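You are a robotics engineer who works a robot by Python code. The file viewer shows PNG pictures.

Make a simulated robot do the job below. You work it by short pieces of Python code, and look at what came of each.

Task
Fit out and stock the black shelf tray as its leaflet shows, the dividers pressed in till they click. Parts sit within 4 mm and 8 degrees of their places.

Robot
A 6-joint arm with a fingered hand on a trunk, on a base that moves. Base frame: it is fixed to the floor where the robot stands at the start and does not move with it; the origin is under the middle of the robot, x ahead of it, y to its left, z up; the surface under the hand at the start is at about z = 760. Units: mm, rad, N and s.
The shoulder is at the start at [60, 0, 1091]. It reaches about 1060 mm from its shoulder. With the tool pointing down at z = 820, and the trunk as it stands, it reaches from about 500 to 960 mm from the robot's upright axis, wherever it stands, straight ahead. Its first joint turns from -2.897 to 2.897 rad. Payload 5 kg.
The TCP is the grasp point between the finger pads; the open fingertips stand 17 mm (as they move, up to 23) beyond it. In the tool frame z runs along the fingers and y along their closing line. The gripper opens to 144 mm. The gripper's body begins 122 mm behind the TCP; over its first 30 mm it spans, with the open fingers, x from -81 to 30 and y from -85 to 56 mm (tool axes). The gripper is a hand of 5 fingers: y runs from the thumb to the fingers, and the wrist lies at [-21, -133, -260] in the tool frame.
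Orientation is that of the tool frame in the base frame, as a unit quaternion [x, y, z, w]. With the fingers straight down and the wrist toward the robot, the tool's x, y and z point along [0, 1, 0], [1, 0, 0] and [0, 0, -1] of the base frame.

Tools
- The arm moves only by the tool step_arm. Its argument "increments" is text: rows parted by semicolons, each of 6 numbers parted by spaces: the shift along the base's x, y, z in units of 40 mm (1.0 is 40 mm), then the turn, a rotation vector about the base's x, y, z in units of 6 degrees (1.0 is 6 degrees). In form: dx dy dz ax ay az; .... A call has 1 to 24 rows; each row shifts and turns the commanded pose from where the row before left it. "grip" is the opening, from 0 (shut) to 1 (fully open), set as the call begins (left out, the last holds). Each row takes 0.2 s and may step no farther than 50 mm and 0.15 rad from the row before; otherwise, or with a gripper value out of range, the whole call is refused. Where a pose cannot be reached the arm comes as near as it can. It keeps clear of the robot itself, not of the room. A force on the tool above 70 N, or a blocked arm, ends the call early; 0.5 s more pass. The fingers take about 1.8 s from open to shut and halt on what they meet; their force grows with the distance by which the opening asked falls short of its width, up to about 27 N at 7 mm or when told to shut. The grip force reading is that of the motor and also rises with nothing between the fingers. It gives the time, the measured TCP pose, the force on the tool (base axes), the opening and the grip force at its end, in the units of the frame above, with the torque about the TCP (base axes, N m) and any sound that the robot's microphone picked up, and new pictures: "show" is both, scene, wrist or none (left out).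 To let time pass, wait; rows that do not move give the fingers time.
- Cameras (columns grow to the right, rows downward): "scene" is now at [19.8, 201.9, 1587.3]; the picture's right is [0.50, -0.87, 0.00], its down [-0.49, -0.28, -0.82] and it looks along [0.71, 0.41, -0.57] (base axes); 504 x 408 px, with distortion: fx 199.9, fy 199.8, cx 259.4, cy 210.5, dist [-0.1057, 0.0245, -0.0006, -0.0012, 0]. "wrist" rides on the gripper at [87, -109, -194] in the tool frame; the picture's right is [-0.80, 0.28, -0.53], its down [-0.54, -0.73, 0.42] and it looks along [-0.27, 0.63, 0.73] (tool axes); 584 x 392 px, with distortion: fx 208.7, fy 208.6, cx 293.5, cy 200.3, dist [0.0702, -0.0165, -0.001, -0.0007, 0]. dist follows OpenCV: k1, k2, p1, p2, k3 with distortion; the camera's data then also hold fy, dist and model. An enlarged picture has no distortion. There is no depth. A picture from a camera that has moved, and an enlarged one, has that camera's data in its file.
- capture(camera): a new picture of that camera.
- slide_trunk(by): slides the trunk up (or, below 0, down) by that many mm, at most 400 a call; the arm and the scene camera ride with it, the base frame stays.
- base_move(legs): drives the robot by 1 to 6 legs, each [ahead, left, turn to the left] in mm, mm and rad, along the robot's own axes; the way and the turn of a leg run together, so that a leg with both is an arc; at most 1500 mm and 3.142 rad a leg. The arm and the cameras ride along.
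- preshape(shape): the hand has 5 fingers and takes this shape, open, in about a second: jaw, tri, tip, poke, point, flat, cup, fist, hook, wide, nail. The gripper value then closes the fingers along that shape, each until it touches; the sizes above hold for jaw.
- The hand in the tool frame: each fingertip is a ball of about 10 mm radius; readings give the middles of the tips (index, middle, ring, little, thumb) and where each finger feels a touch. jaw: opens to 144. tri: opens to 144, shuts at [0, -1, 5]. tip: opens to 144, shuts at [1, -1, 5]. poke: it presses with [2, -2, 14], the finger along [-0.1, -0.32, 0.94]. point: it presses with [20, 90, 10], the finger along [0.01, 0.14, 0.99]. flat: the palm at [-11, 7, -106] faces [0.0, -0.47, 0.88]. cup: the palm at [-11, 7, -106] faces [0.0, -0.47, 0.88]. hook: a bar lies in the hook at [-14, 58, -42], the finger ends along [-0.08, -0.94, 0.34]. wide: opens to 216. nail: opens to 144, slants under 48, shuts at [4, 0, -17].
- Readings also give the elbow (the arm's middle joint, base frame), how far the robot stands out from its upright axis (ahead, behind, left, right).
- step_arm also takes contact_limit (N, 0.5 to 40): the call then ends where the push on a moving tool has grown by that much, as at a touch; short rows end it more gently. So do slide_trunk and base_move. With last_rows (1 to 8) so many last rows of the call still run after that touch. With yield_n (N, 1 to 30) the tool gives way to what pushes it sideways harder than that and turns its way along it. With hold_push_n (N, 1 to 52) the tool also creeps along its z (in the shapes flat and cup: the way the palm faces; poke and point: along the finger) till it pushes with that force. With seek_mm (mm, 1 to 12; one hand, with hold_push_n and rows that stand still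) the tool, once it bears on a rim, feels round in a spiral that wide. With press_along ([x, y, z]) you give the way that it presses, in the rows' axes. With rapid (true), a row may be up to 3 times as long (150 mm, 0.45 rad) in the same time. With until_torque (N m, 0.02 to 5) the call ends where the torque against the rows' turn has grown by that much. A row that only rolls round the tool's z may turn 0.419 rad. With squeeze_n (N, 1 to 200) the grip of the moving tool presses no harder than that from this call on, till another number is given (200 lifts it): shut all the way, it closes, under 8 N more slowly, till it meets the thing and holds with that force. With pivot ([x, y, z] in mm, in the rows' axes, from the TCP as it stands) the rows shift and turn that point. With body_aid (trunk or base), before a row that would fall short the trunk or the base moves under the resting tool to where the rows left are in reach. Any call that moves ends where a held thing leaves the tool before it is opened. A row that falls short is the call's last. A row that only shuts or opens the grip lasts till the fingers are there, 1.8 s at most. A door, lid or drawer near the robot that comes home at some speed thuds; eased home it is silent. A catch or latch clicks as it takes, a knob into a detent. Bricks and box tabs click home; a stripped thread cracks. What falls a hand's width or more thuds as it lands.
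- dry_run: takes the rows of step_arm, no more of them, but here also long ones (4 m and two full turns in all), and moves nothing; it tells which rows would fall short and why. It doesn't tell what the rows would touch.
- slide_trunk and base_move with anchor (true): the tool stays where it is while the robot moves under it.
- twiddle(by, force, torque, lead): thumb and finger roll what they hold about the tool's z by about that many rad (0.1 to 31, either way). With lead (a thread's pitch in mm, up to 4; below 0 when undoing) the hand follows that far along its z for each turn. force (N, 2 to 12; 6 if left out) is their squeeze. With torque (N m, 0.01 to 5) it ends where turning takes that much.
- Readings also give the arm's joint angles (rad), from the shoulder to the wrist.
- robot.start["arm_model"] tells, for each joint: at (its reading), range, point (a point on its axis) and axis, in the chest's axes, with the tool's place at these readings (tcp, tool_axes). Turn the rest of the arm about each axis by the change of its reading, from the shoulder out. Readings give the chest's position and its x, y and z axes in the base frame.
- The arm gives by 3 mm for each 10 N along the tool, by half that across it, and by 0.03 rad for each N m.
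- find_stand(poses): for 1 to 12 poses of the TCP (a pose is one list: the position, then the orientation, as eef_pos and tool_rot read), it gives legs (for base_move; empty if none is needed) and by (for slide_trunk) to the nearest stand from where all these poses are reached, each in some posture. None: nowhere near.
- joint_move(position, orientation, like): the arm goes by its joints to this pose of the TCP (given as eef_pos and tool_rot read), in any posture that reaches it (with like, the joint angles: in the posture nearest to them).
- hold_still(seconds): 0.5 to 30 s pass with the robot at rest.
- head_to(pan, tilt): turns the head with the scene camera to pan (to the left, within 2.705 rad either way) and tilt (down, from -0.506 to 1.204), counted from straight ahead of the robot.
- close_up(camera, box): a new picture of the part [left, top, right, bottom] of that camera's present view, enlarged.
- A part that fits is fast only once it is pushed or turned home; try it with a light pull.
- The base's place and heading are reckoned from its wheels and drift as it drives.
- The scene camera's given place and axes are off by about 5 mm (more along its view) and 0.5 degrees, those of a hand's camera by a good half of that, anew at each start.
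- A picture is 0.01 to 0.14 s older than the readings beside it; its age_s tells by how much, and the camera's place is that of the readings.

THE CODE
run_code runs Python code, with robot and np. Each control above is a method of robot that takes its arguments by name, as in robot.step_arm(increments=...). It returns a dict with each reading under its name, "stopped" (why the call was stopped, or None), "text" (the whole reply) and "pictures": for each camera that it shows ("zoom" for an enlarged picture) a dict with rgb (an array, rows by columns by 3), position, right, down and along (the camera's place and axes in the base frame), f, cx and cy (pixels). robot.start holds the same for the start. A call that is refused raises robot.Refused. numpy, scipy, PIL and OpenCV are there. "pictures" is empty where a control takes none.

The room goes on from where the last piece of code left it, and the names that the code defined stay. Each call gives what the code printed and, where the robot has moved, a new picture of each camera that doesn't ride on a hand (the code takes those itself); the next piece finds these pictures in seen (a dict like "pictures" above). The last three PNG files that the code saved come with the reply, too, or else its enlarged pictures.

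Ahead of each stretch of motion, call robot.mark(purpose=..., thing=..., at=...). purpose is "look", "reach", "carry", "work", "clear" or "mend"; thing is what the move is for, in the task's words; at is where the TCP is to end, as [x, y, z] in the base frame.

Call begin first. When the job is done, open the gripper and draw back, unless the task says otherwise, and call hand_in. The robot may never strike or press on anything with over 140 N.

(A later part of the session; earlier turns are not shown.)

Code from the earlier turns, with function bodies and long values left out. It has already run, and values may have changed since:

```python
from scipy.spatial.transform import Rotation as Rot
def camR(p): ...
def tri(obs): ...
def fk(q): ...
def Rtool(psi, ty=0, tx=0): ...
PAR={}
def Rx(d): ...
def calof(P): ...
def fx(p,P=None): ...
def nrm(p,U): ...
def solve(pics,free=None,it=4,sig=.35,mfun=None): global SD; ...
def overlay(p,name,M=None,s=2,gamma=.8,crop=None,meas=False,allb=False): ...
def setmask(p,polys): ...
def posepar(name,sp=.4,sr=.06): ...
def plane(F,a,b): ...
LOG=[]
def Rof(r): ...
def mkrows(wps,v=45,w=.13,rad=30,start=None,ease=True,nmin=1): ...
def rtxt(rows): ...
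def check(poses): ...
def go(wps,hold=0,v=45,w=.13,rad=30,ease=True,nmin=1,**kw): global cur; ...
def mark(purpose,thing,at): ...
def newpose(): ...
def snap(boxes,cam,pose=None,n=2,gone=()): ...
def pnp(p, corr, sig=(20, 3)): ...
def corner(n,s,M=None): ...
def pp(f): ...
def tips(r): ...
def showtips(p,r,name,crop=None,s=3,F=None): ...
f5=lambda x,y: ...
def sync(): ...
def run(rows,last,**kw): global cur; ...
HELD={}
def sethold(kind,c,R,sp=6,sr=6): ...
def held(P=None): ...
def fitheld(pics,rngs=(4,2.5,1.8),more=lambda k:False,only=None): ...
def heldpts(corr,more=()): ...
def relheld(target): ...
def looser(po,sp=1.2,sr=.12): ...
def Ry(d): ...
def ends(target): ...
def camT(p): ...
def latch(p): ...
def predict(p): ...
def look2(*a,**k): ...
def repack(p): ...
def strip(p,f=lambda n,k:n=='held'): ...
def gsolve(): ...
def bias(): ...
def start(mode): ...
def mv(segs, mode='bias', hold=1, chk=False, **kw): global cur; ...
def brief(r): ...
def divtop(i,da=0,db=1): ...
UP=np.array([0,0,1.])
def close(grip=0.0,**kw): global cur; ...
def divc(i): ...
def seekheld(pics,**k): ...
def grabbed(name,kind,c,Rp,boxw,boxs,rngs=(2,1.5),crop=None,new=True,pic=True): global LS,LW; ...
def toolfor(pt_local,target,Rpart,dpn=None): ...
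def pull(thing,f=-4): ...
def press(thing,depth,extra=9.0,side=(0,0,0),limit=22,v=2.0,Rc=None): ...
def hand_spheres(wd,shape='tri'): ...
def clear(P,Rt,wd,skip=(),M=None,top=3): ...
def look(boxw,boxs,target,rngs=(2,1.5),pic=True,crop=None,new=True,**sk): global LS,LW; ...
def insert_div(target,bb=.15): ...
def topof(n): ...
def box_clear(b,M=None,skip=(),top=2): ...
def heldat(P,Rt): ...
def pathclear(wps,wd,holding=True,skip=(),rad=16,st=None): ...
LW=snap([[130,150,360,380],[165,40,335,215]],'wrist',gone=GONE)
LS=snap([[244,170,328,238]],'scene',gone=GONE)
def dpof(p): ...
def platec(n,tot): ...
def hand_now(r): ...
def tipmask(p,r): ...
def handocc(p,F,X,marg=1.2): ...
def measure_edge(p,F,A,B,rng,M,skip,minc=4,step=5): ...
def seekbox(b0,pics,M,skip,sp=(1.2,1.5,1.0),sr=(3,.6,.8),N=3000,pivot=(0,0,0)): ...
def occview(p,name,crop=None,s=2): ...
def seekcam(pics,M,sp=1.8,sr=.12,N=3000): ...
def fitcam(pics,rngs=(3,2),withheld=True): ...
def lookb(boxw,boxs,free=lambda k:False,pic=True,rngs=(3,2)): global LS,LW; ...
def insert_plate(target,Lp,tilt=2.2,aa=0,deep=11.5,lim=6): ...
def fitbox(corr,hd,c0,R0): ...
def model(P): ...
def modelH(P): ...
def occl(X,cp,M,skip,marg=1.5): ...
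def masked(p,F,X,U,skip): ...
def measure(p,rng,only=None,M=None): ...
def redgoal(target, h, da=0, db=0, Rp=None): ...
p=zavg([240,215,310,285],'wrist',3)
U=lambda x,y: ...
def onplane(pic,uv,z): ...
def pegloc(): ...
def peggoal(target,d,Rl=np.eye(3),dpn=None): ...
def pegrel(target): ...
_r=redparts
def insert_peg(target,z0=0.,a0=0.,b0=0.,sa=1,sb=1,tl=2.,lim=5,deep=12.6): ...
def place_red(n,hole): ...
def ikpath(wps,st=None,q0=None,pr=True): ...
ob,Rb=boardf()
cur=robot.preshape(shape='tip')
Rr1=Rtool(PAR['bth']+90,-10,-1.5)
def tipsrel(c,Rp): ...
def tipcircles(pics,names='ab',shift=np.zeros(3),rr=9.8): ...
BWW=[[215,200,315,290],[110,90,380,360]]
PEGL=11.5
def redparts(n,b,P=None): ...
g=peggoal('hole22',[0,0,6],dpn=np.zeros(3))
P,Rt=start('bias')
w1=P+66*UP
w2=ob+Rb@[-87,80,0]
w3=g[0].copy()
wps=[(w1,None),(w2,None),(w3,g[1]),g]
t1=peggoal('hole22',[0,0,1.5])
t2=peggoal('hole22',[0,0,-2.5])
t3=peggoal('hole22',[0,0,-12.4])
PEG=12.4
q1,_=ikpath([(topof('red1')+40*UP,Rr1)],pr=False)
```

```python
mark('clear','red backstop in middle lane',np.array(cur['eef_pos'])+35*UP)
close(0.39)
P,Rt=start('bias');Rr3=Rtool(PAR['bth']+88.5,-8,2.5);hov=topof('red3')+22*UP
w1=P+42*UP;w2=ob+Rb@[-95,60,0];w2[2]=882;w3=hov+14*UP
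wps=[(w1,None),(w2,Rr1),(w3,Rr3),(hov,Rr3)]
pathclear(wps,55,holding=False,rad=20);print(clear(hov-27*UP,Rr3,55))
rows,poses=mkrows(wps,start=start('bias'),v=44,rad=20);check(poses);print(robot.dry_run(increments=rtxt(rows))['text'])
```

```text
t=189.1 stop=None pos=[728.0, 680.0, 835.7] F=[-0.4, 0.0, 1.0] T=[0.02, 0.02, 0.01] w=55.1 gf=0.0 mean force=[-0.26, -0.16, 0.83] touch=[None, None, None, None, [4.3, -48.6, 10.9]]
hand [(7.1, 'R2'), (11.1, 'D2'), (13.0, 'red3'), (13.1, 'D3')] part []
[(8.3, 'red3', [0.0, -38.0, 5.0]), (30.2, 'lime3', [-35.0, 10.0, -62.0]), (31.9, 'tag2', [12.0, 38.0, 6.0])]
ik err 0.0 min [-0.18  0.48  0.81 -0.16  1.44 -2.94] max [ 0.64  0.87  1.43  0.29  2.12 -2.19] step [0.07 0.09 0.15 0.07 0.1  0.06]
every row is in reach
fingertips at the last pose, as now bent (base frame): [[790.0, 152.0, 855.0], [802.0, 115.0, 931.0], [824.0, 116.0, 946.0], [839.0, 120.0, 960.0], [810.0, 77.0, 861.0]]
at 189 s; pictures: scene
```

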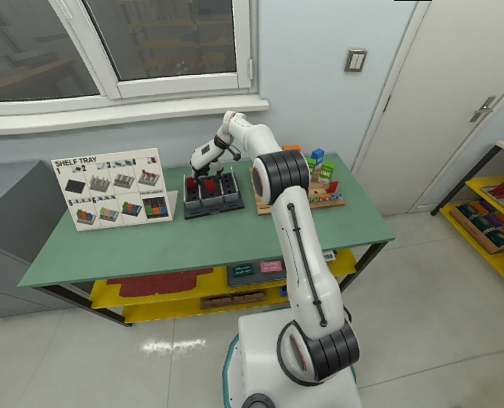

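```python
mark('reach','red backstop for the right lane',hov-27*UP)
r=mv([(wps,dict(v=44,rad=20))],chk=True)
dp=lookb([[190,170,320,300],[110,90,380,360]],[[310,163,354,199],[276,150,360,218]],free=lambda k:k in('red3a','red3b'))
print(PAR['red3a'],PAR['red3b']);tipsrel(topof('red3'),Rb)
```

```text
ik err 0.0 min [-0.18  0.48  0.81 -0.16  1.44 -2.94] max [ 0.64  0.87  1.43  0.29  2.12 -2.19] step [0.07 0.09 0.15 0.07 0.1  0.06]
t=193.5 stop=None pos=[799.8, 117.2, 863.7] F=[0.3, 0.6, -0.2] T=[0.01, -0.03, 0.01] w=55.1 gf=0.0
   off target [1.13 1.67 0.95] [-0.14  0.45 -0.  ] err [-2.86  2.38  1.23  0.39  1.   -0.31] 17 rows
fit [0.33, 0.3, 0.49, 0.43] [-1.09 -1.64  1.18 -0.07  0.01 -0.02] dp [-1.07 -1.89  1.02]
-87.46363501244 -160.79252116437294
index [ 1.95 37.52 16.3 ]
middle [ 3.07 -2.88 92.19]
thumb [ -1.57 -39.76  21.55]
at 194 s; pictures: scene, a.png, b.png
```

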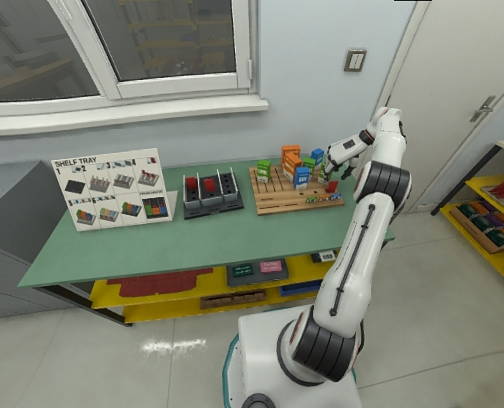

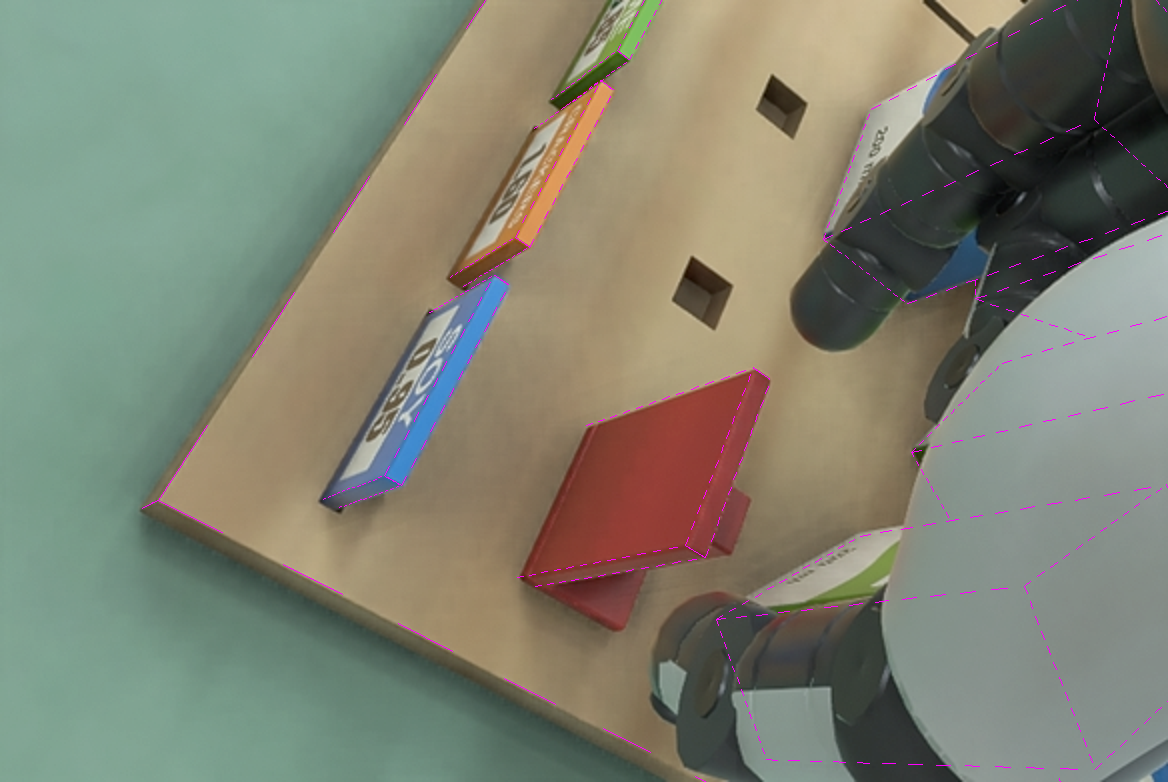

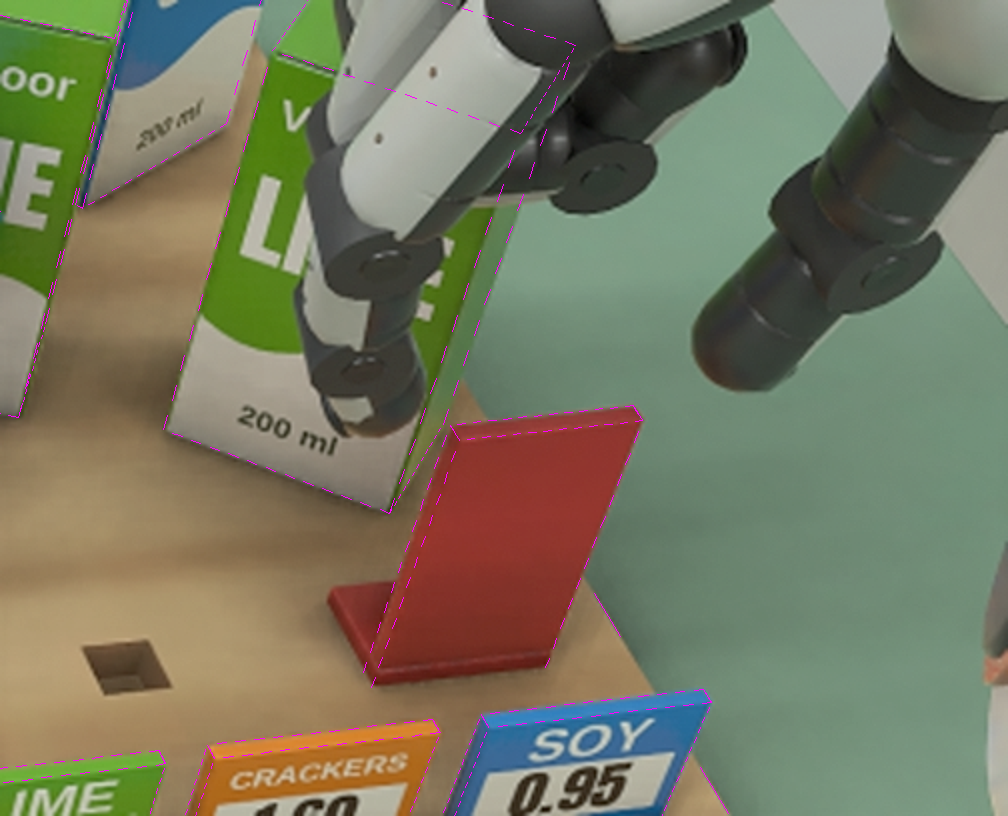

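```python
Rr3=Rtool(PAR['bth']+89.3,-8,2.0)
C=topof('red3')-9.5*UP;tg=C-Rr3@[0,-1,4.2]-dp
r=mv([([(tg,Rr3)],dict(v=10))],mode='meas',chk=True)
dp=lookb([[190,170,320,300],[110,90,380,360]],[[310,163,354,199],[276,150,360,218]],pic=False)
tipsrel(topof('red3'),Rb);tipcircles([LW[0],LS[0]])
```

```text
ik err 0.0 min [ 0.63  0.88  0.81 -0.16  2.05 -2.95] max [ 0.63  0.89  0.86 -0.12  2.11 -2.94] step [0.   0.   0.02 0.01 0.02 0.  ]
t=194.8 stop=None pos=[797.5, 114.5, 832.8] F=[0.3, -0.5, 0.6] T=[-0.01, 0.02, 0.0] w=55.1 gf=0.0
   off target [-1.65 -3.75 -1.55] [-0.16 -0.08 -0.02] err [-4.51 -1.37 -0.32  0.22  0.93 -0.32] 6 rows
fit [0.28, 0.3, 0.48, 0.43] [-0.57 -2.27  0.99 -0.1   0.1  -0.12] dp [-0.62 -2.77  0.63]
index [ -1.33  34.7  -14.75]
middle [-0.29 -6.11 60.91]
thumb [ -3.76 -42.65  -9.97]
at 195 s; pictures: scene, z.png, a.png, b.png
```

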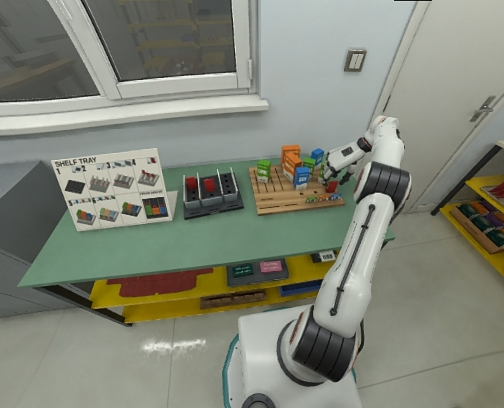

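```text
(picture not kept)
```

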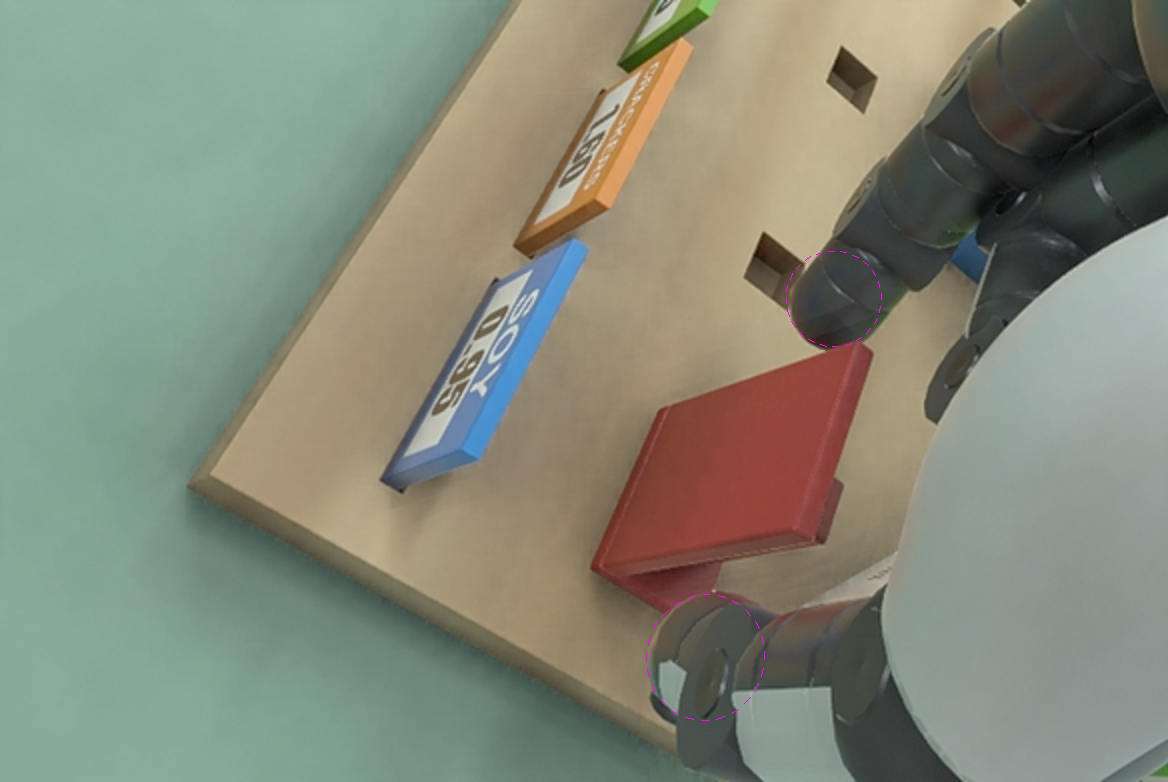

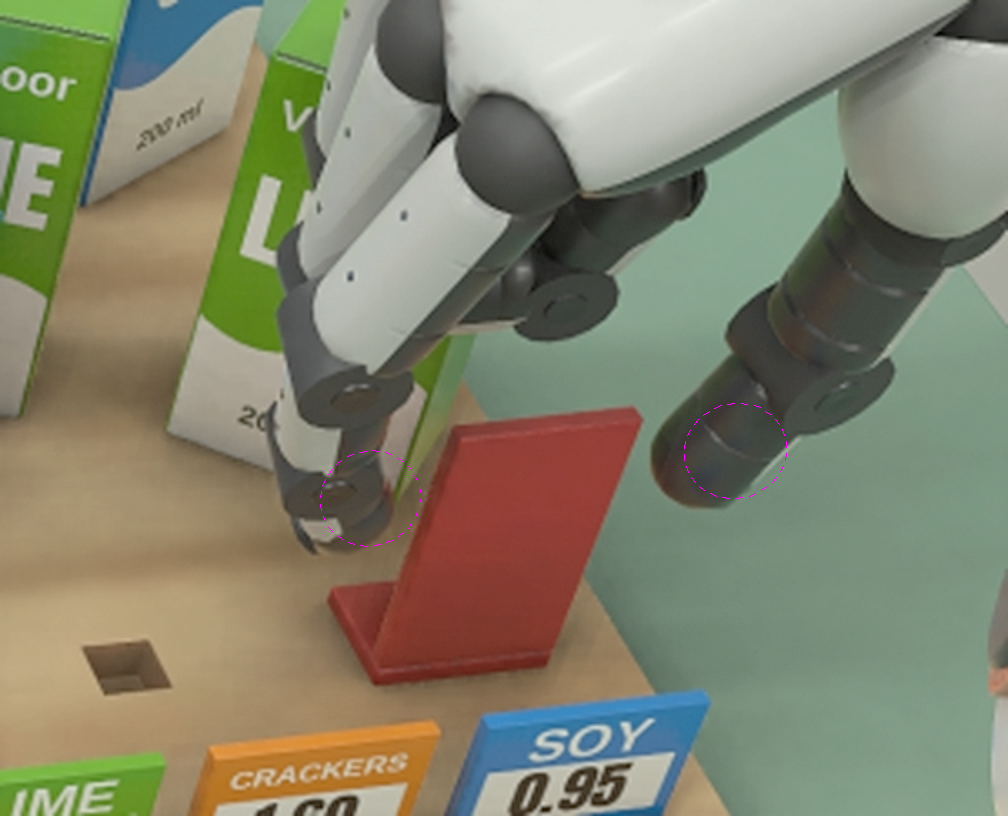

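```python
overlay(LW[0],'a');overlay(LS[0],'b');overlay(LW[1],'c');print(calof(PAR)['p_'+LS[0]['pose']],calof(PAR)['p_'+LW[0]['pose']],LS[0]['position'],LW[0]['position'],LW[1]['position'],np.array(cur['eef_pos'])+Rof(cur)@[87,-109,-194]);print(cur['text'])
```

```text
[ 0.63 -0.2  -0.45 -0.07  0.04  0.08] [-0.57 -2.27  0.99 -0.1   0.1  -0.12] [  70.5  358.6 1416.5] [ 719.2  -11.6 1016.8] [ 719.2  -11.6 1016.8] [ 716.21  -14.56 1016.7 ]
time_s: 194.8
eef_pos: [797.5, 114.5, 832.8]
tool_rot: [-0.138, 0.988, -0.009, 0.072]
force: [0.3, -0.5, 0.6]
ft_torque: [-0.01, 0.02, 0.0]
gripper_width: 55.1
grip_force: 0.0
shape: tip
fingertips: [[-0.2, 37.9, 6.1], [-12.3, -5.7, -67.0], [-35.1, -9.8, -79.1], [-51.8, -12.7, -89.0], [0.6, -39.6, 4.1]]
joint angles: [0.634, 0.887, 0.0, 0.862, -0.127, 2.047, -2.951]
elbow: [425.9, 130.5, 1135.0]
joints allow a turn about the tool's z of: [1.745, 0.0]
trunk travel left (down, up): [-350.0, 240.0]
robot x, y, heading: [91.7, 215.3, 0.291]
stands out: [722.0, 319.0, 319.0, 488.0]
chest position: [91.3, 215.4, 941.6]
chest axes: [[0.9584, 0.2855, -0.0014], [-0.2855, 0.9584, 0.0008], [0.0016, -0.0004, 1.0]]
head pan, tilt: [-0.15, 0.85]
at 195 s; pictures: a.png, b.png, c.png
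```

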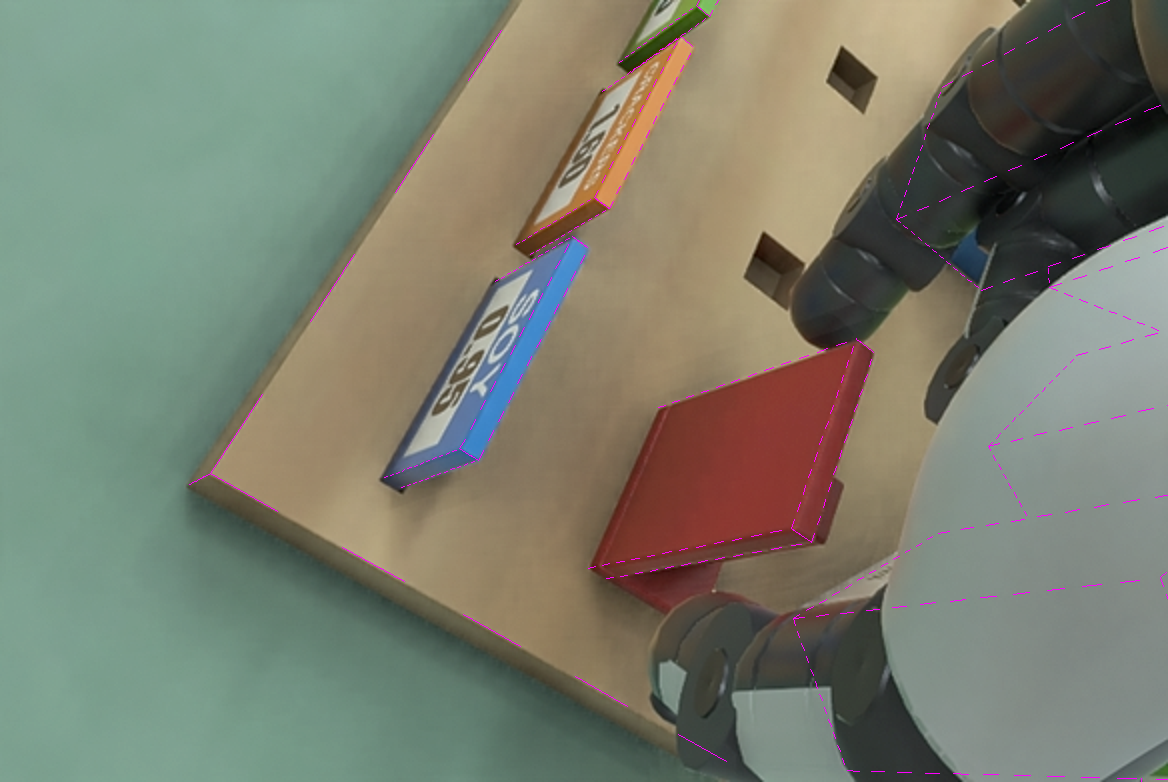

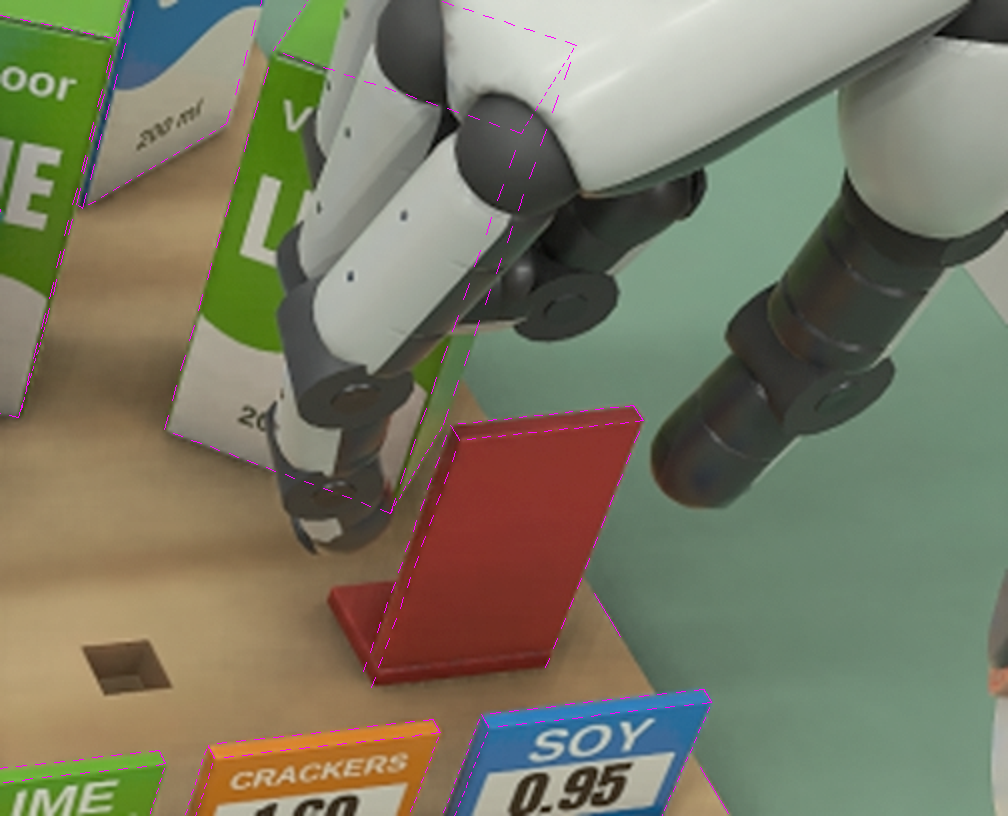

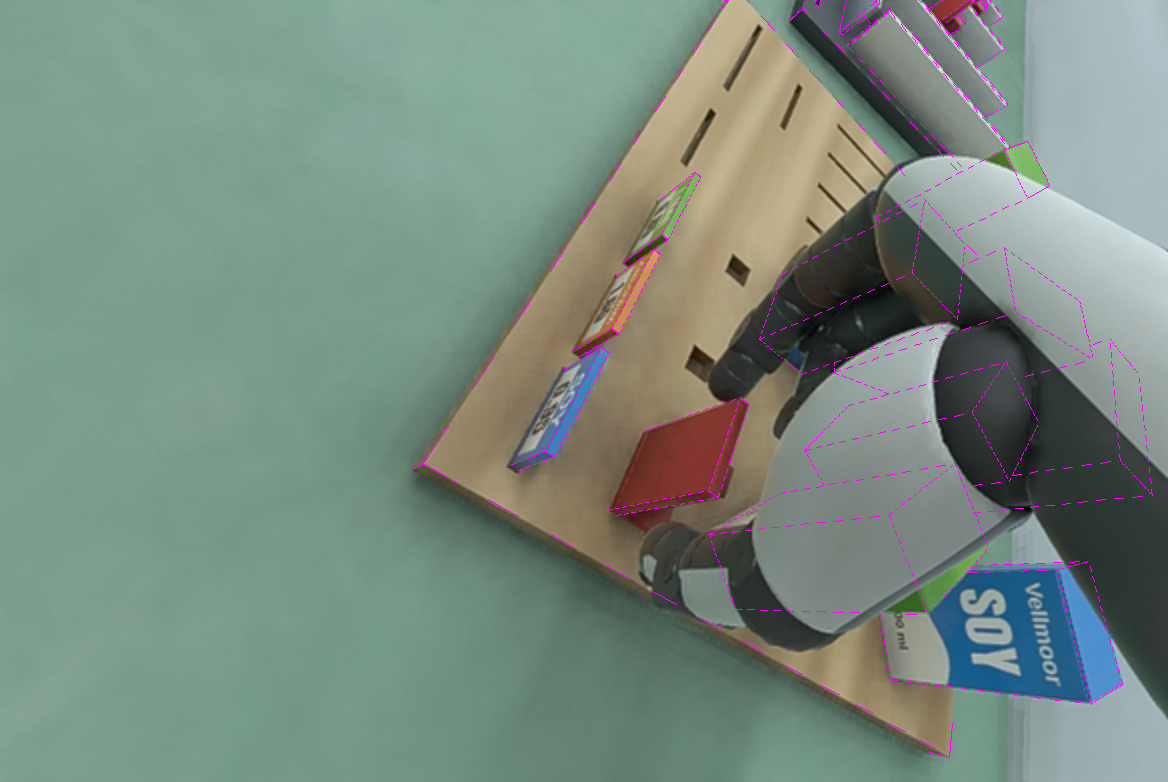

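```python
rr=robot.capture(camera='wrist');print(rr['text']);print(rr.keys())
print(rr['pictures']['wrist']['position'])
for r_,pic in((LOG[-1],LW[0]),):
    print(Rof(r_).T@(np.array(pic['position'])-np.array(r_['eef_pos'])))
print(Rof(LOG[-10]).T@(np.array(p['position'])-np.array(LOG[-10]['eef_pos'])),[l['time_s'] for l in LOG[-12:]])
```

```text
taken
dict_keys(['stopped', 'text', 'taken', 'pictures'])
[ 719.2  -11.6 1016.8]
[  83.33 -106.96 -193.66]
[  98.69 -106.24 -187.6 ] [160.6, 164.9, 166.7, 169.8, 175.6, 178.4, 180.1, 181.2, 185.2, 187.4, 193.5, 194.8]
at 195 s; pictures: none, as the robot has not moved
```

```python
print(Rof(LOG[-11]).T@(np.array(p['position'])-np.array(LOG[-11]['eef_pos'])))
c=topof('red3')
for n,a_,b_ in(('index',(838,303),(342,505)),('thumb',(713,655),(706,455))):
    X,e=tri([(fx(LW[0]),U(*a_)),(fx(LS[0]),U(*b_))]);print(n,Rb.T@(X-c),e)
cp_,cR_=camT(LW[0]);print(cp_,Rof(cur).T@(cp_-np.array(cur['eef_pos'])-HELD['dp']))
print(Rof(cur).T@cR_)
```

```text
[  87.43 -108.8  -194.96]
index [  2.82  37.92 -19.57] [np.float64(0.1), np.float64(0.1)]
thumb [  0.76 -40.05 -14.94] [np.float64(0.3), np.float64(0.3)]
[ 717.7   -16.93 1017.4 ] [  84.88 -109.19 -193.76]
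[[-0.8  -0.54 -0.26]
 [ 0.29 -0.73  0.62]
 [-0.53  0.42  0.74]]
at 195 s; pictures: none, as the robot has not moved
```

```python
w0=robot.start['pictures']['wrist'];R0_=Rot.from_quat(robot.start['tool_rot']).as_matrix()
Rm=R0_.T@camR(w0).T;print(R0_.T@(np.array(w0['position'])-robot.start['eef_pos']));print(Rm)
wp=rr['pictures']['wrist'];Rt2=camR(wp).T@Rm.T
print('rot diff',np.degrees(Rot.from_matrix(Rt2@Rof(cur).T).as_rotvec()),'tcp from cam',np.array(wp['position'])-Rt2@[87,-109,-194])
cp=np.array(cur['chest position']);CA=np.array(cur['chest axes']).T
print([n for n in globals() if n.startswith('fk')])
try:
    X=fk(np.array(cur['joint angles']));print(cp+CA@X[0])
except Exception as e: print(e)
sz=robot.capture(camera='scene');print(sz['pictures']['scene']['position'])
```

```text
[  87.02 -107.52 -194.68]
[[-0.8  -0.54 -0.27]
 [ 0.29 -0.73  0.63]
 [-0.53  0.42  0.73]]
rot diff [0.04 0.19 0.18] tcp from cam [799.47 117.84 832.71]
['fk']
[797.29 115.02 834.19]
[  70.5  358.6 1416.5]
at 195 s; pictures: none, as the robot has not moved
```

```python
c=topof('red3');T=np.array(cur['fingertips']);cp_,cR_=camT(LW[0])
Xi=tri([(fx(LW[0]),U(838,303)),(fx(LS[0]),U(342,505))])[0];Xt=tri([(fx(LW[0]),U(713,655)),(fx(LS[0]),U(706,455))])[0]
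tcp=((Xi-Rof(cur)@T[0])+(Xt-Rof(cur)@T[4]))/2;TCPC=cR_.T@(tcp-cp_);print(tcp,Rof(cur).T@(cp_-tcp))
TCPC=TCPC*(1-1.0/np.linalg.norm(TCPC))
def dpcam(p_=None):
    cp_,cR_=camT(LW[0] if p_ is None else p_);return cp_+cR_@TCPC-np.array(cur['eef_pos'])
def tipsrel(c,Rp):
    P,Rt=start('meas');T=np.array(cur['fingertips']);d=dpcam()
    for i,n in((0,'index'),(1,'middle'),(4,'thumb')): print(n,Rp.T@(P+d+Rt@T[i]-c))
tipsrel(c,Rb)
P,Rt=start('meas')
r=mv([([(P+Rb@[-1.5,1.0,7.0],None)],dict(v=4,ease=False))],mode='meas',hold=0)
close(0.0);print(cur['fingertips'])
b=model(PAR)['red3']
grabbed('red3','r',b[0],b[1],BWW,[[310,163,354,199]]);tipsrel(HELD['b'][0]+HELD['b'][1][:,2]*HELD['b'][2][2],HELD['b'][1])
```

```text
[800.2  115.77 828.54] [  88.45 -112.35 -199.09]
index [  2.52  37.19 -18.88]
middle [ 3.57 -3.62 56.79]
thumb [  0.1  -40.16 -14.09]
t=195.5 stop=None pos=[797.1, 116.9, 840.5] F=[-0.5, -0.6, 0.1] T=[0.0, 0.0, 0.01] w=55.1 gf=0.0
   off target [1.32 1.87 0.7 ] [0. 0. 0.] err [-3.18  0.51  0.38  0.22  0.93 -0.32] 2 rows
t=197.2 stop=None pos=[796.9, 117.2, 840.2] F=[-0.7, 0.8, 0.1] T=[0.04, 0.02, 0.0] w=33.4 gf=26.9 mean force=[-0.07, 0.22, -0.01] touch=[[-0.6, 18.6, 6.4], None, None, None, [0.3, -21.1, 3.9]]
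[[-0.7, 25.4, 6.1], [-12.2, -6.1, -76.8], [-35.0, -10.3, -86.6], [-49.9, -10.1, -94.6], [-0.4, -29.2, 4.0]]
seek [-0.02 -0.48  0.27 -0.4   0.14  0.02]
fit [0.4, 0.36, 0.38] held edges [[0, 3, 4, 5, 7, 8, 9, 10], [4, 5, 7, 8, 9, 10], [1, 3, 4, 5, 7, 8, 9, 11]] sd [0.06 0.05 0.08 0.09 0.08 0.13]
   sk137 [ 0.04 -0.15  0.38 -0.07  0.05  0.09]
   wk136 [-0.94 -1.41  0.95 -0.13 -0.04 -0.06]
held moved [-0.17 -0.55  0.66] [-0.3  -0.08  0.06] in tool [ 2.28  0.12 34.43] dp [-0.67 -1.91  0.71]
index [  1.65  26.83 -11.84]
middle [ 1.21 -1.96 72.82]
thumb [  0.06 -27.66  -8.05]
at 197 s; pictures: scene, a.png, b.png
```

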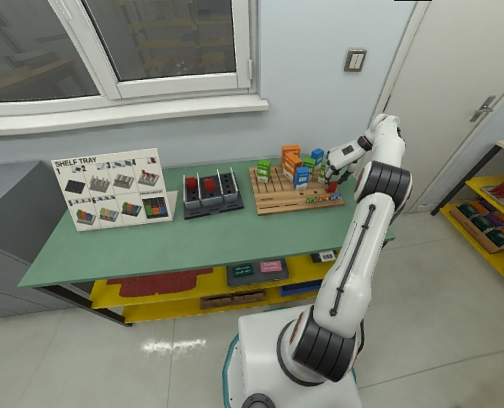

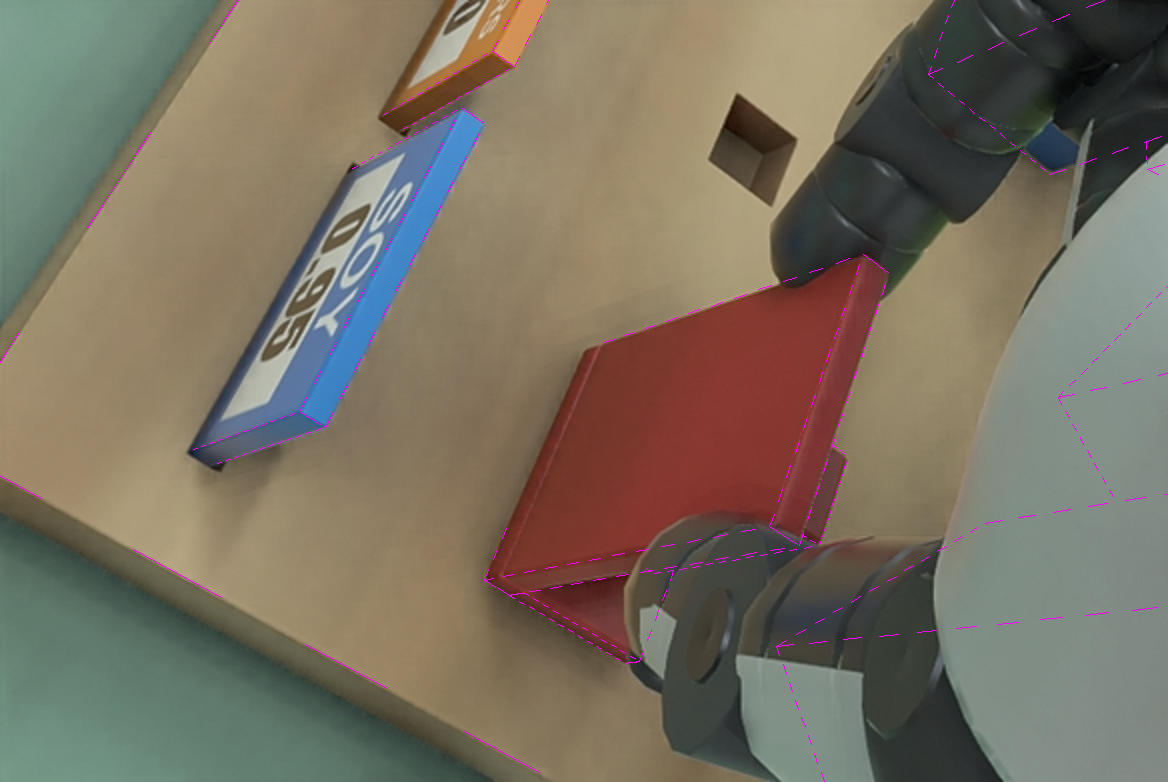

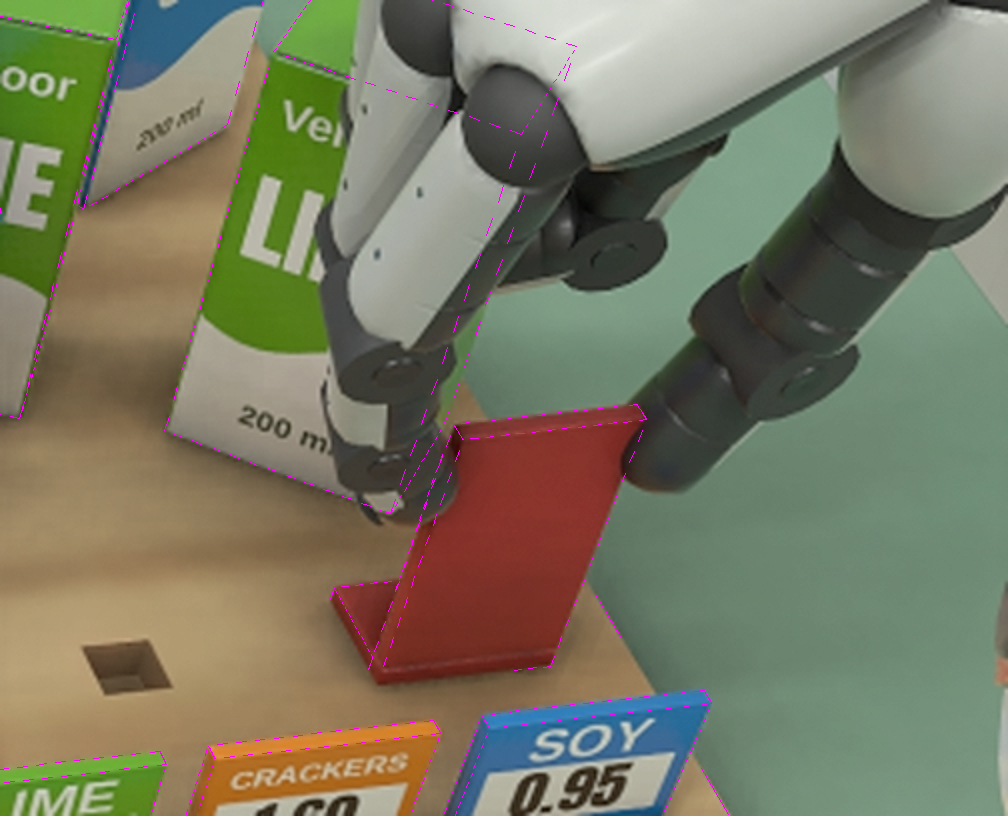

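```python
P,Rt=start('meas');g=peggoal('hole32',[0,0,6],dpn=np.zeros(3));inc0=HELD['inc']
mark('carry','red backstop to right lane hole 2',g[0]-18*UP)
r=mv([([(P+15*UP,None)],dict(v=5,ease=False))],mode='meas',hold=0,contact_limit=7);assert not r['stopped']
look(BWW,[[310,160,354,196]],'hole32',pic=False,sp=(1.5,1.5,3),sr=(2,2,1.5))
assert np.linalg.norm(HELD['inc'][0]-inc0[0])<2
g=peggoal('hole32',[0,0,6],dpn=np.zeros(3))
P,Rt=start('bias');w1=P+Rb@[-4,25,45];w2=ob+Rb@[-92,80,0];w2[2]=P[2]+70;w3=g[0].copy();w3[2]=P[2]+68
wps=[(w1,None),(w2,None),(w3,g[1]),g];pathclear(wps,35,rad=22)
r=mv([(wps,dict(v=42,rad=22))],chk=True)
look(BWW,[[206,163,250,199],[172,160,256,228]],'hole32',sp=(1.5,1.5,2),sr=(2,3,1.5));pegrel('hole32')
```

```text
t=198.2 stop=None pos=[797.0, 118.3, 856.3] F=[0.2, -0.2, 0.3] T=[0.03, -0.01, 0.04] w=33.3 gf=27.2 touch=[[0.0, 19.9, 5.7], None, None, None, [0.1, -21.2, 3.7]]
   off target [0.1 1.1 1.1] [-0.01  0.    0.11] err [-3.28  1.91  1.18  0.19  1.04 -0.21] 3 rows
seek [ 0.5   0.2  -0.77  0.03 -0.16 -0.6 ]
fit [0.32, 0.36, 0.35] held edges [[0, 3, 4, 5, 7, 8, 9, 10], [4, 5, 7, 8, 9, 10], [1, 2, 3, 4, 5, 7, 8, 9, 11]] sd [0.06 0.05 0.08 0.08 0.07 0.11]
   sk139 [-0.34  0.01  0.18 -0.07  0.05  0.1 ]
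   wk138 [-0.69 -3.07 -0.37 -0.05 -0.05 -0.01]
held bottom rel hole32 [-167.41 -465.49   15.21] rot xyz [-0.53 -0.42 -7.22]
  end -1 [-169.91 -465.33   15.38]
  end 1 [-164.91 -465.65   15.03]
   moved in hand [ 0.13  0.05 -0.17] [-0.05 -0.27 -1.13] dp [-0.52 -3.25 -0.42]
hand [(21.4, 'R2'), (21.8, 'D3'), (25.4, 'D4'), (32.7, 'soy1')] part [(11.3, 'D3'), (11.3, 'D4'), (17.5, 'tray'), (25.5, 'board')]
ik err 0.0 min [-0.08  0.45  0.83 -0.16  1.6  -2.95] max [ 0.62  0.84  1.34  0.16  2.11 -2.24] step [0.07 0.08 0.13 0.06 0.09 0.07]
t=202.7 stop=None pos=[758.8, 604.5, 859.4] F=[0.8, 0.6, 0.6] T=[0.03, 0.01, -0.02] w=32.8 gf=26.5 touch=[[0.3, 18.4, 5.7], None, None, None, [-0.9, -21.2, 4.4]]
   off target [0.03 1.03 1.2 ] [-0.14  0.17 -0.1 ] err [-3.62  1.8   1.64 -0.04  1.2  -0.39] 17 rows
seek [ 0.38 -0.21  0.25 -0.64  0.25  0.77]
fit [0.3, 0.27, 0.38, 0.22] held edges [[0, 3, 4, 5, 7, 8, 9, 10], [4, 5, 7, 8, 9, 10], [1, 2, 3, 4, 5, 7, 8, 9, 11], [4, 5, 7, 8, 9, 11]] sd [0.07 0.06 0.1  0.07 0.08 0.12]
   wk140 [-0.66 -0.2  -1.05  0.13 -0.22 -0.08]
   sk141 [-0.39  0.03 -0.18 -0.01 -0.01 -0.  ]
held bottom rel hole32 [-12.47   0.39  18.2 ] rot xyz [-0.77  0.18  0.66]
  end -1 [-12.25   0.39  18.47]
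  end 1 [-12.7    0.39  17.93]
   moved in hand [ 0.3  -0.15  0.22] [-0.81  0.13  0.71] dp [ 0.25  0.12 -0.5 ]
peg rel [-0.11  0.38  6.66] rot [-0.77  0.18  0.66]
at 203 s; pictures: scene, z.png, a.png, b.png
```

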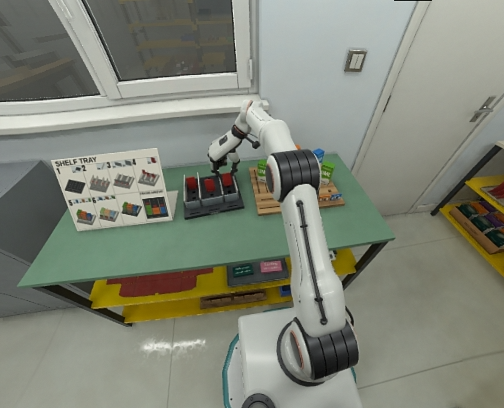

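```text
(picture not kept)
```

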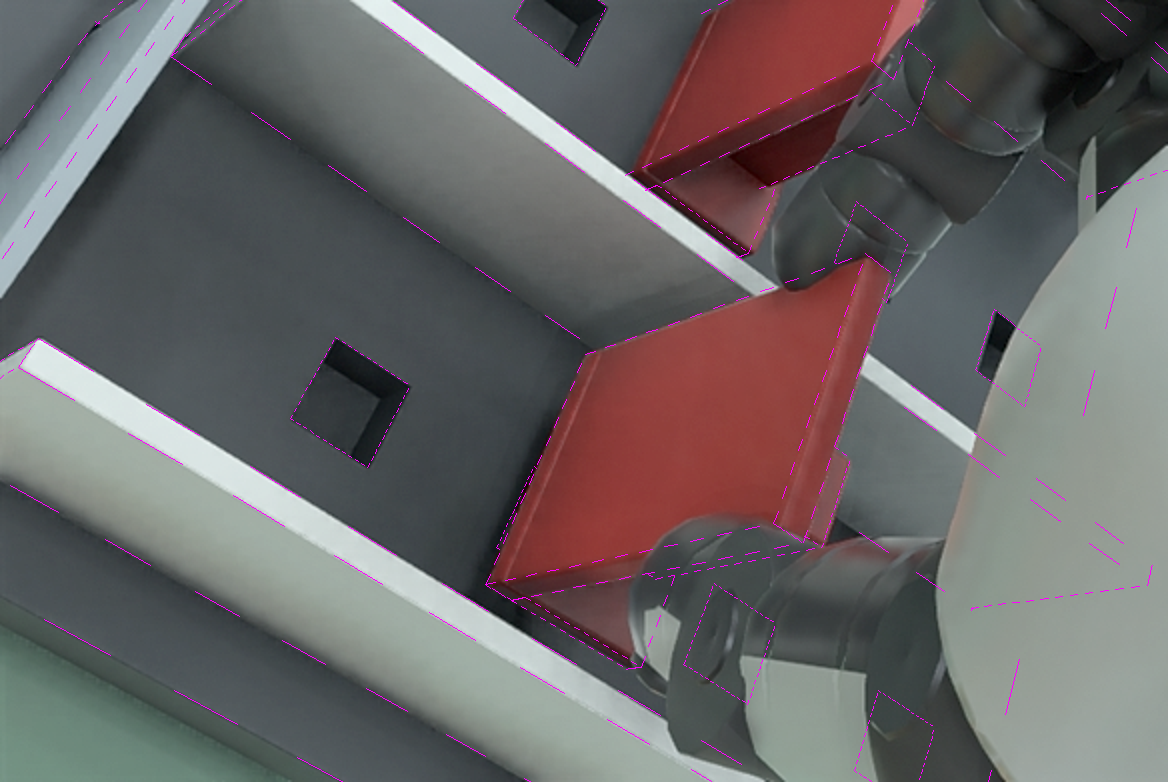

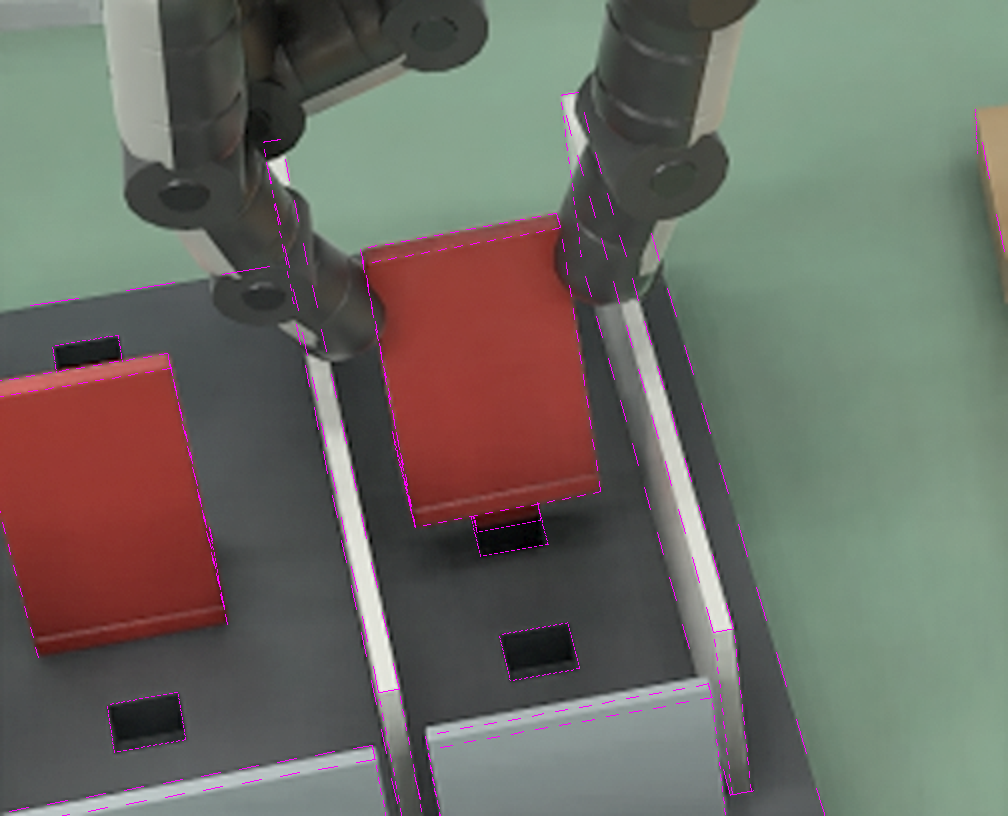

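```python
Rl=Rx(-.4)
t1=peggoal('hole32',[0,0,1.5],Rl);t2=peggoal('hole32',[0,0,-2.5],Rl);t3=peggoal('hole32',[0,0,-11.8],Rl)
print(clear(t3[0]+dpcam(),t3[1],49,top=4))
mark('work','red backstop peg into right lane hole 2',t3[0])
r=mv([([t1],dict(v=2.7,ease=False)),([t2],dict(v=1.4,ease=False)),([t3],dict(v=2.6,ease=False))],mode='meas',contact_limit=4)
look(BWW,[[206,163,250,199],[172,160,256,228]],'hole32',sp=(1.5,1.5,2),sr=(2,3,1.5));pegrel('hole32')
```

```text
[(1.0, 'D3', [12.0, 34.0, 6.0]), (4.0, 'R2', [-13.0, 51.0, -10.0]), (4.6, 'D4', [0.0, -36.0, 5.0]), (24.9, 'R2rib', [-13.0, 51.0, -10.0])]
t=205.0 stop=None pos=[758.6, 604.2, 842.3] F=[-1.4, -0.3, 2.0] T=[-0.01, -0.02, -0.04] w=33.1 gf=26.9 touch=[[-0.1, 18.6, 6.2], None, None, None, [0.2, -21.0, 4.0]]
   off target [-0.36  0.43  1.4 ] [-0.02 -0.01  0.09] err [-3.98  2.23  3.04 -0.05  1.19 -0.29] 10 rows
seek [ 0.06  0.01 -0.07  0.01  0.24 -0.11]
fit [0.3, 0.23, 0.38, 0.2] held edges [[3, 5, 7, 8, 9, 10], [5, 7, 8, 9, 10], [1, 3, 5, 7, 8, 9, 11], [5, 7, 8, 9, 11]] sd [0.07 0.06 0.12 0.12 0.13 0.14]
   sk143 [-0.31  0.   -0.32 -0.02 -0.01  0.01]
   wk142 [ 0.37  1.05 -0.25  0.13 -0.19  0.03]
held bottom rel hole32 [-12.03  -0.24   0.03] rot xyz [-0.36  0.18 -0.53]
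  end -1 [-12.21  -0.24   0.16]
  end 1 [-11.85  -0.24  -0.09]
   moved in hand [-0.09 -0.02  0.19] [-0.1   0.06 -0.64] dp [0.9  1.48 0.28]
peg rel [  0.34  -0.43 -11.5 ] rot [-0.36  0.18 -0.53]
at 205 s; pictures: scene, a.png, b.png
```

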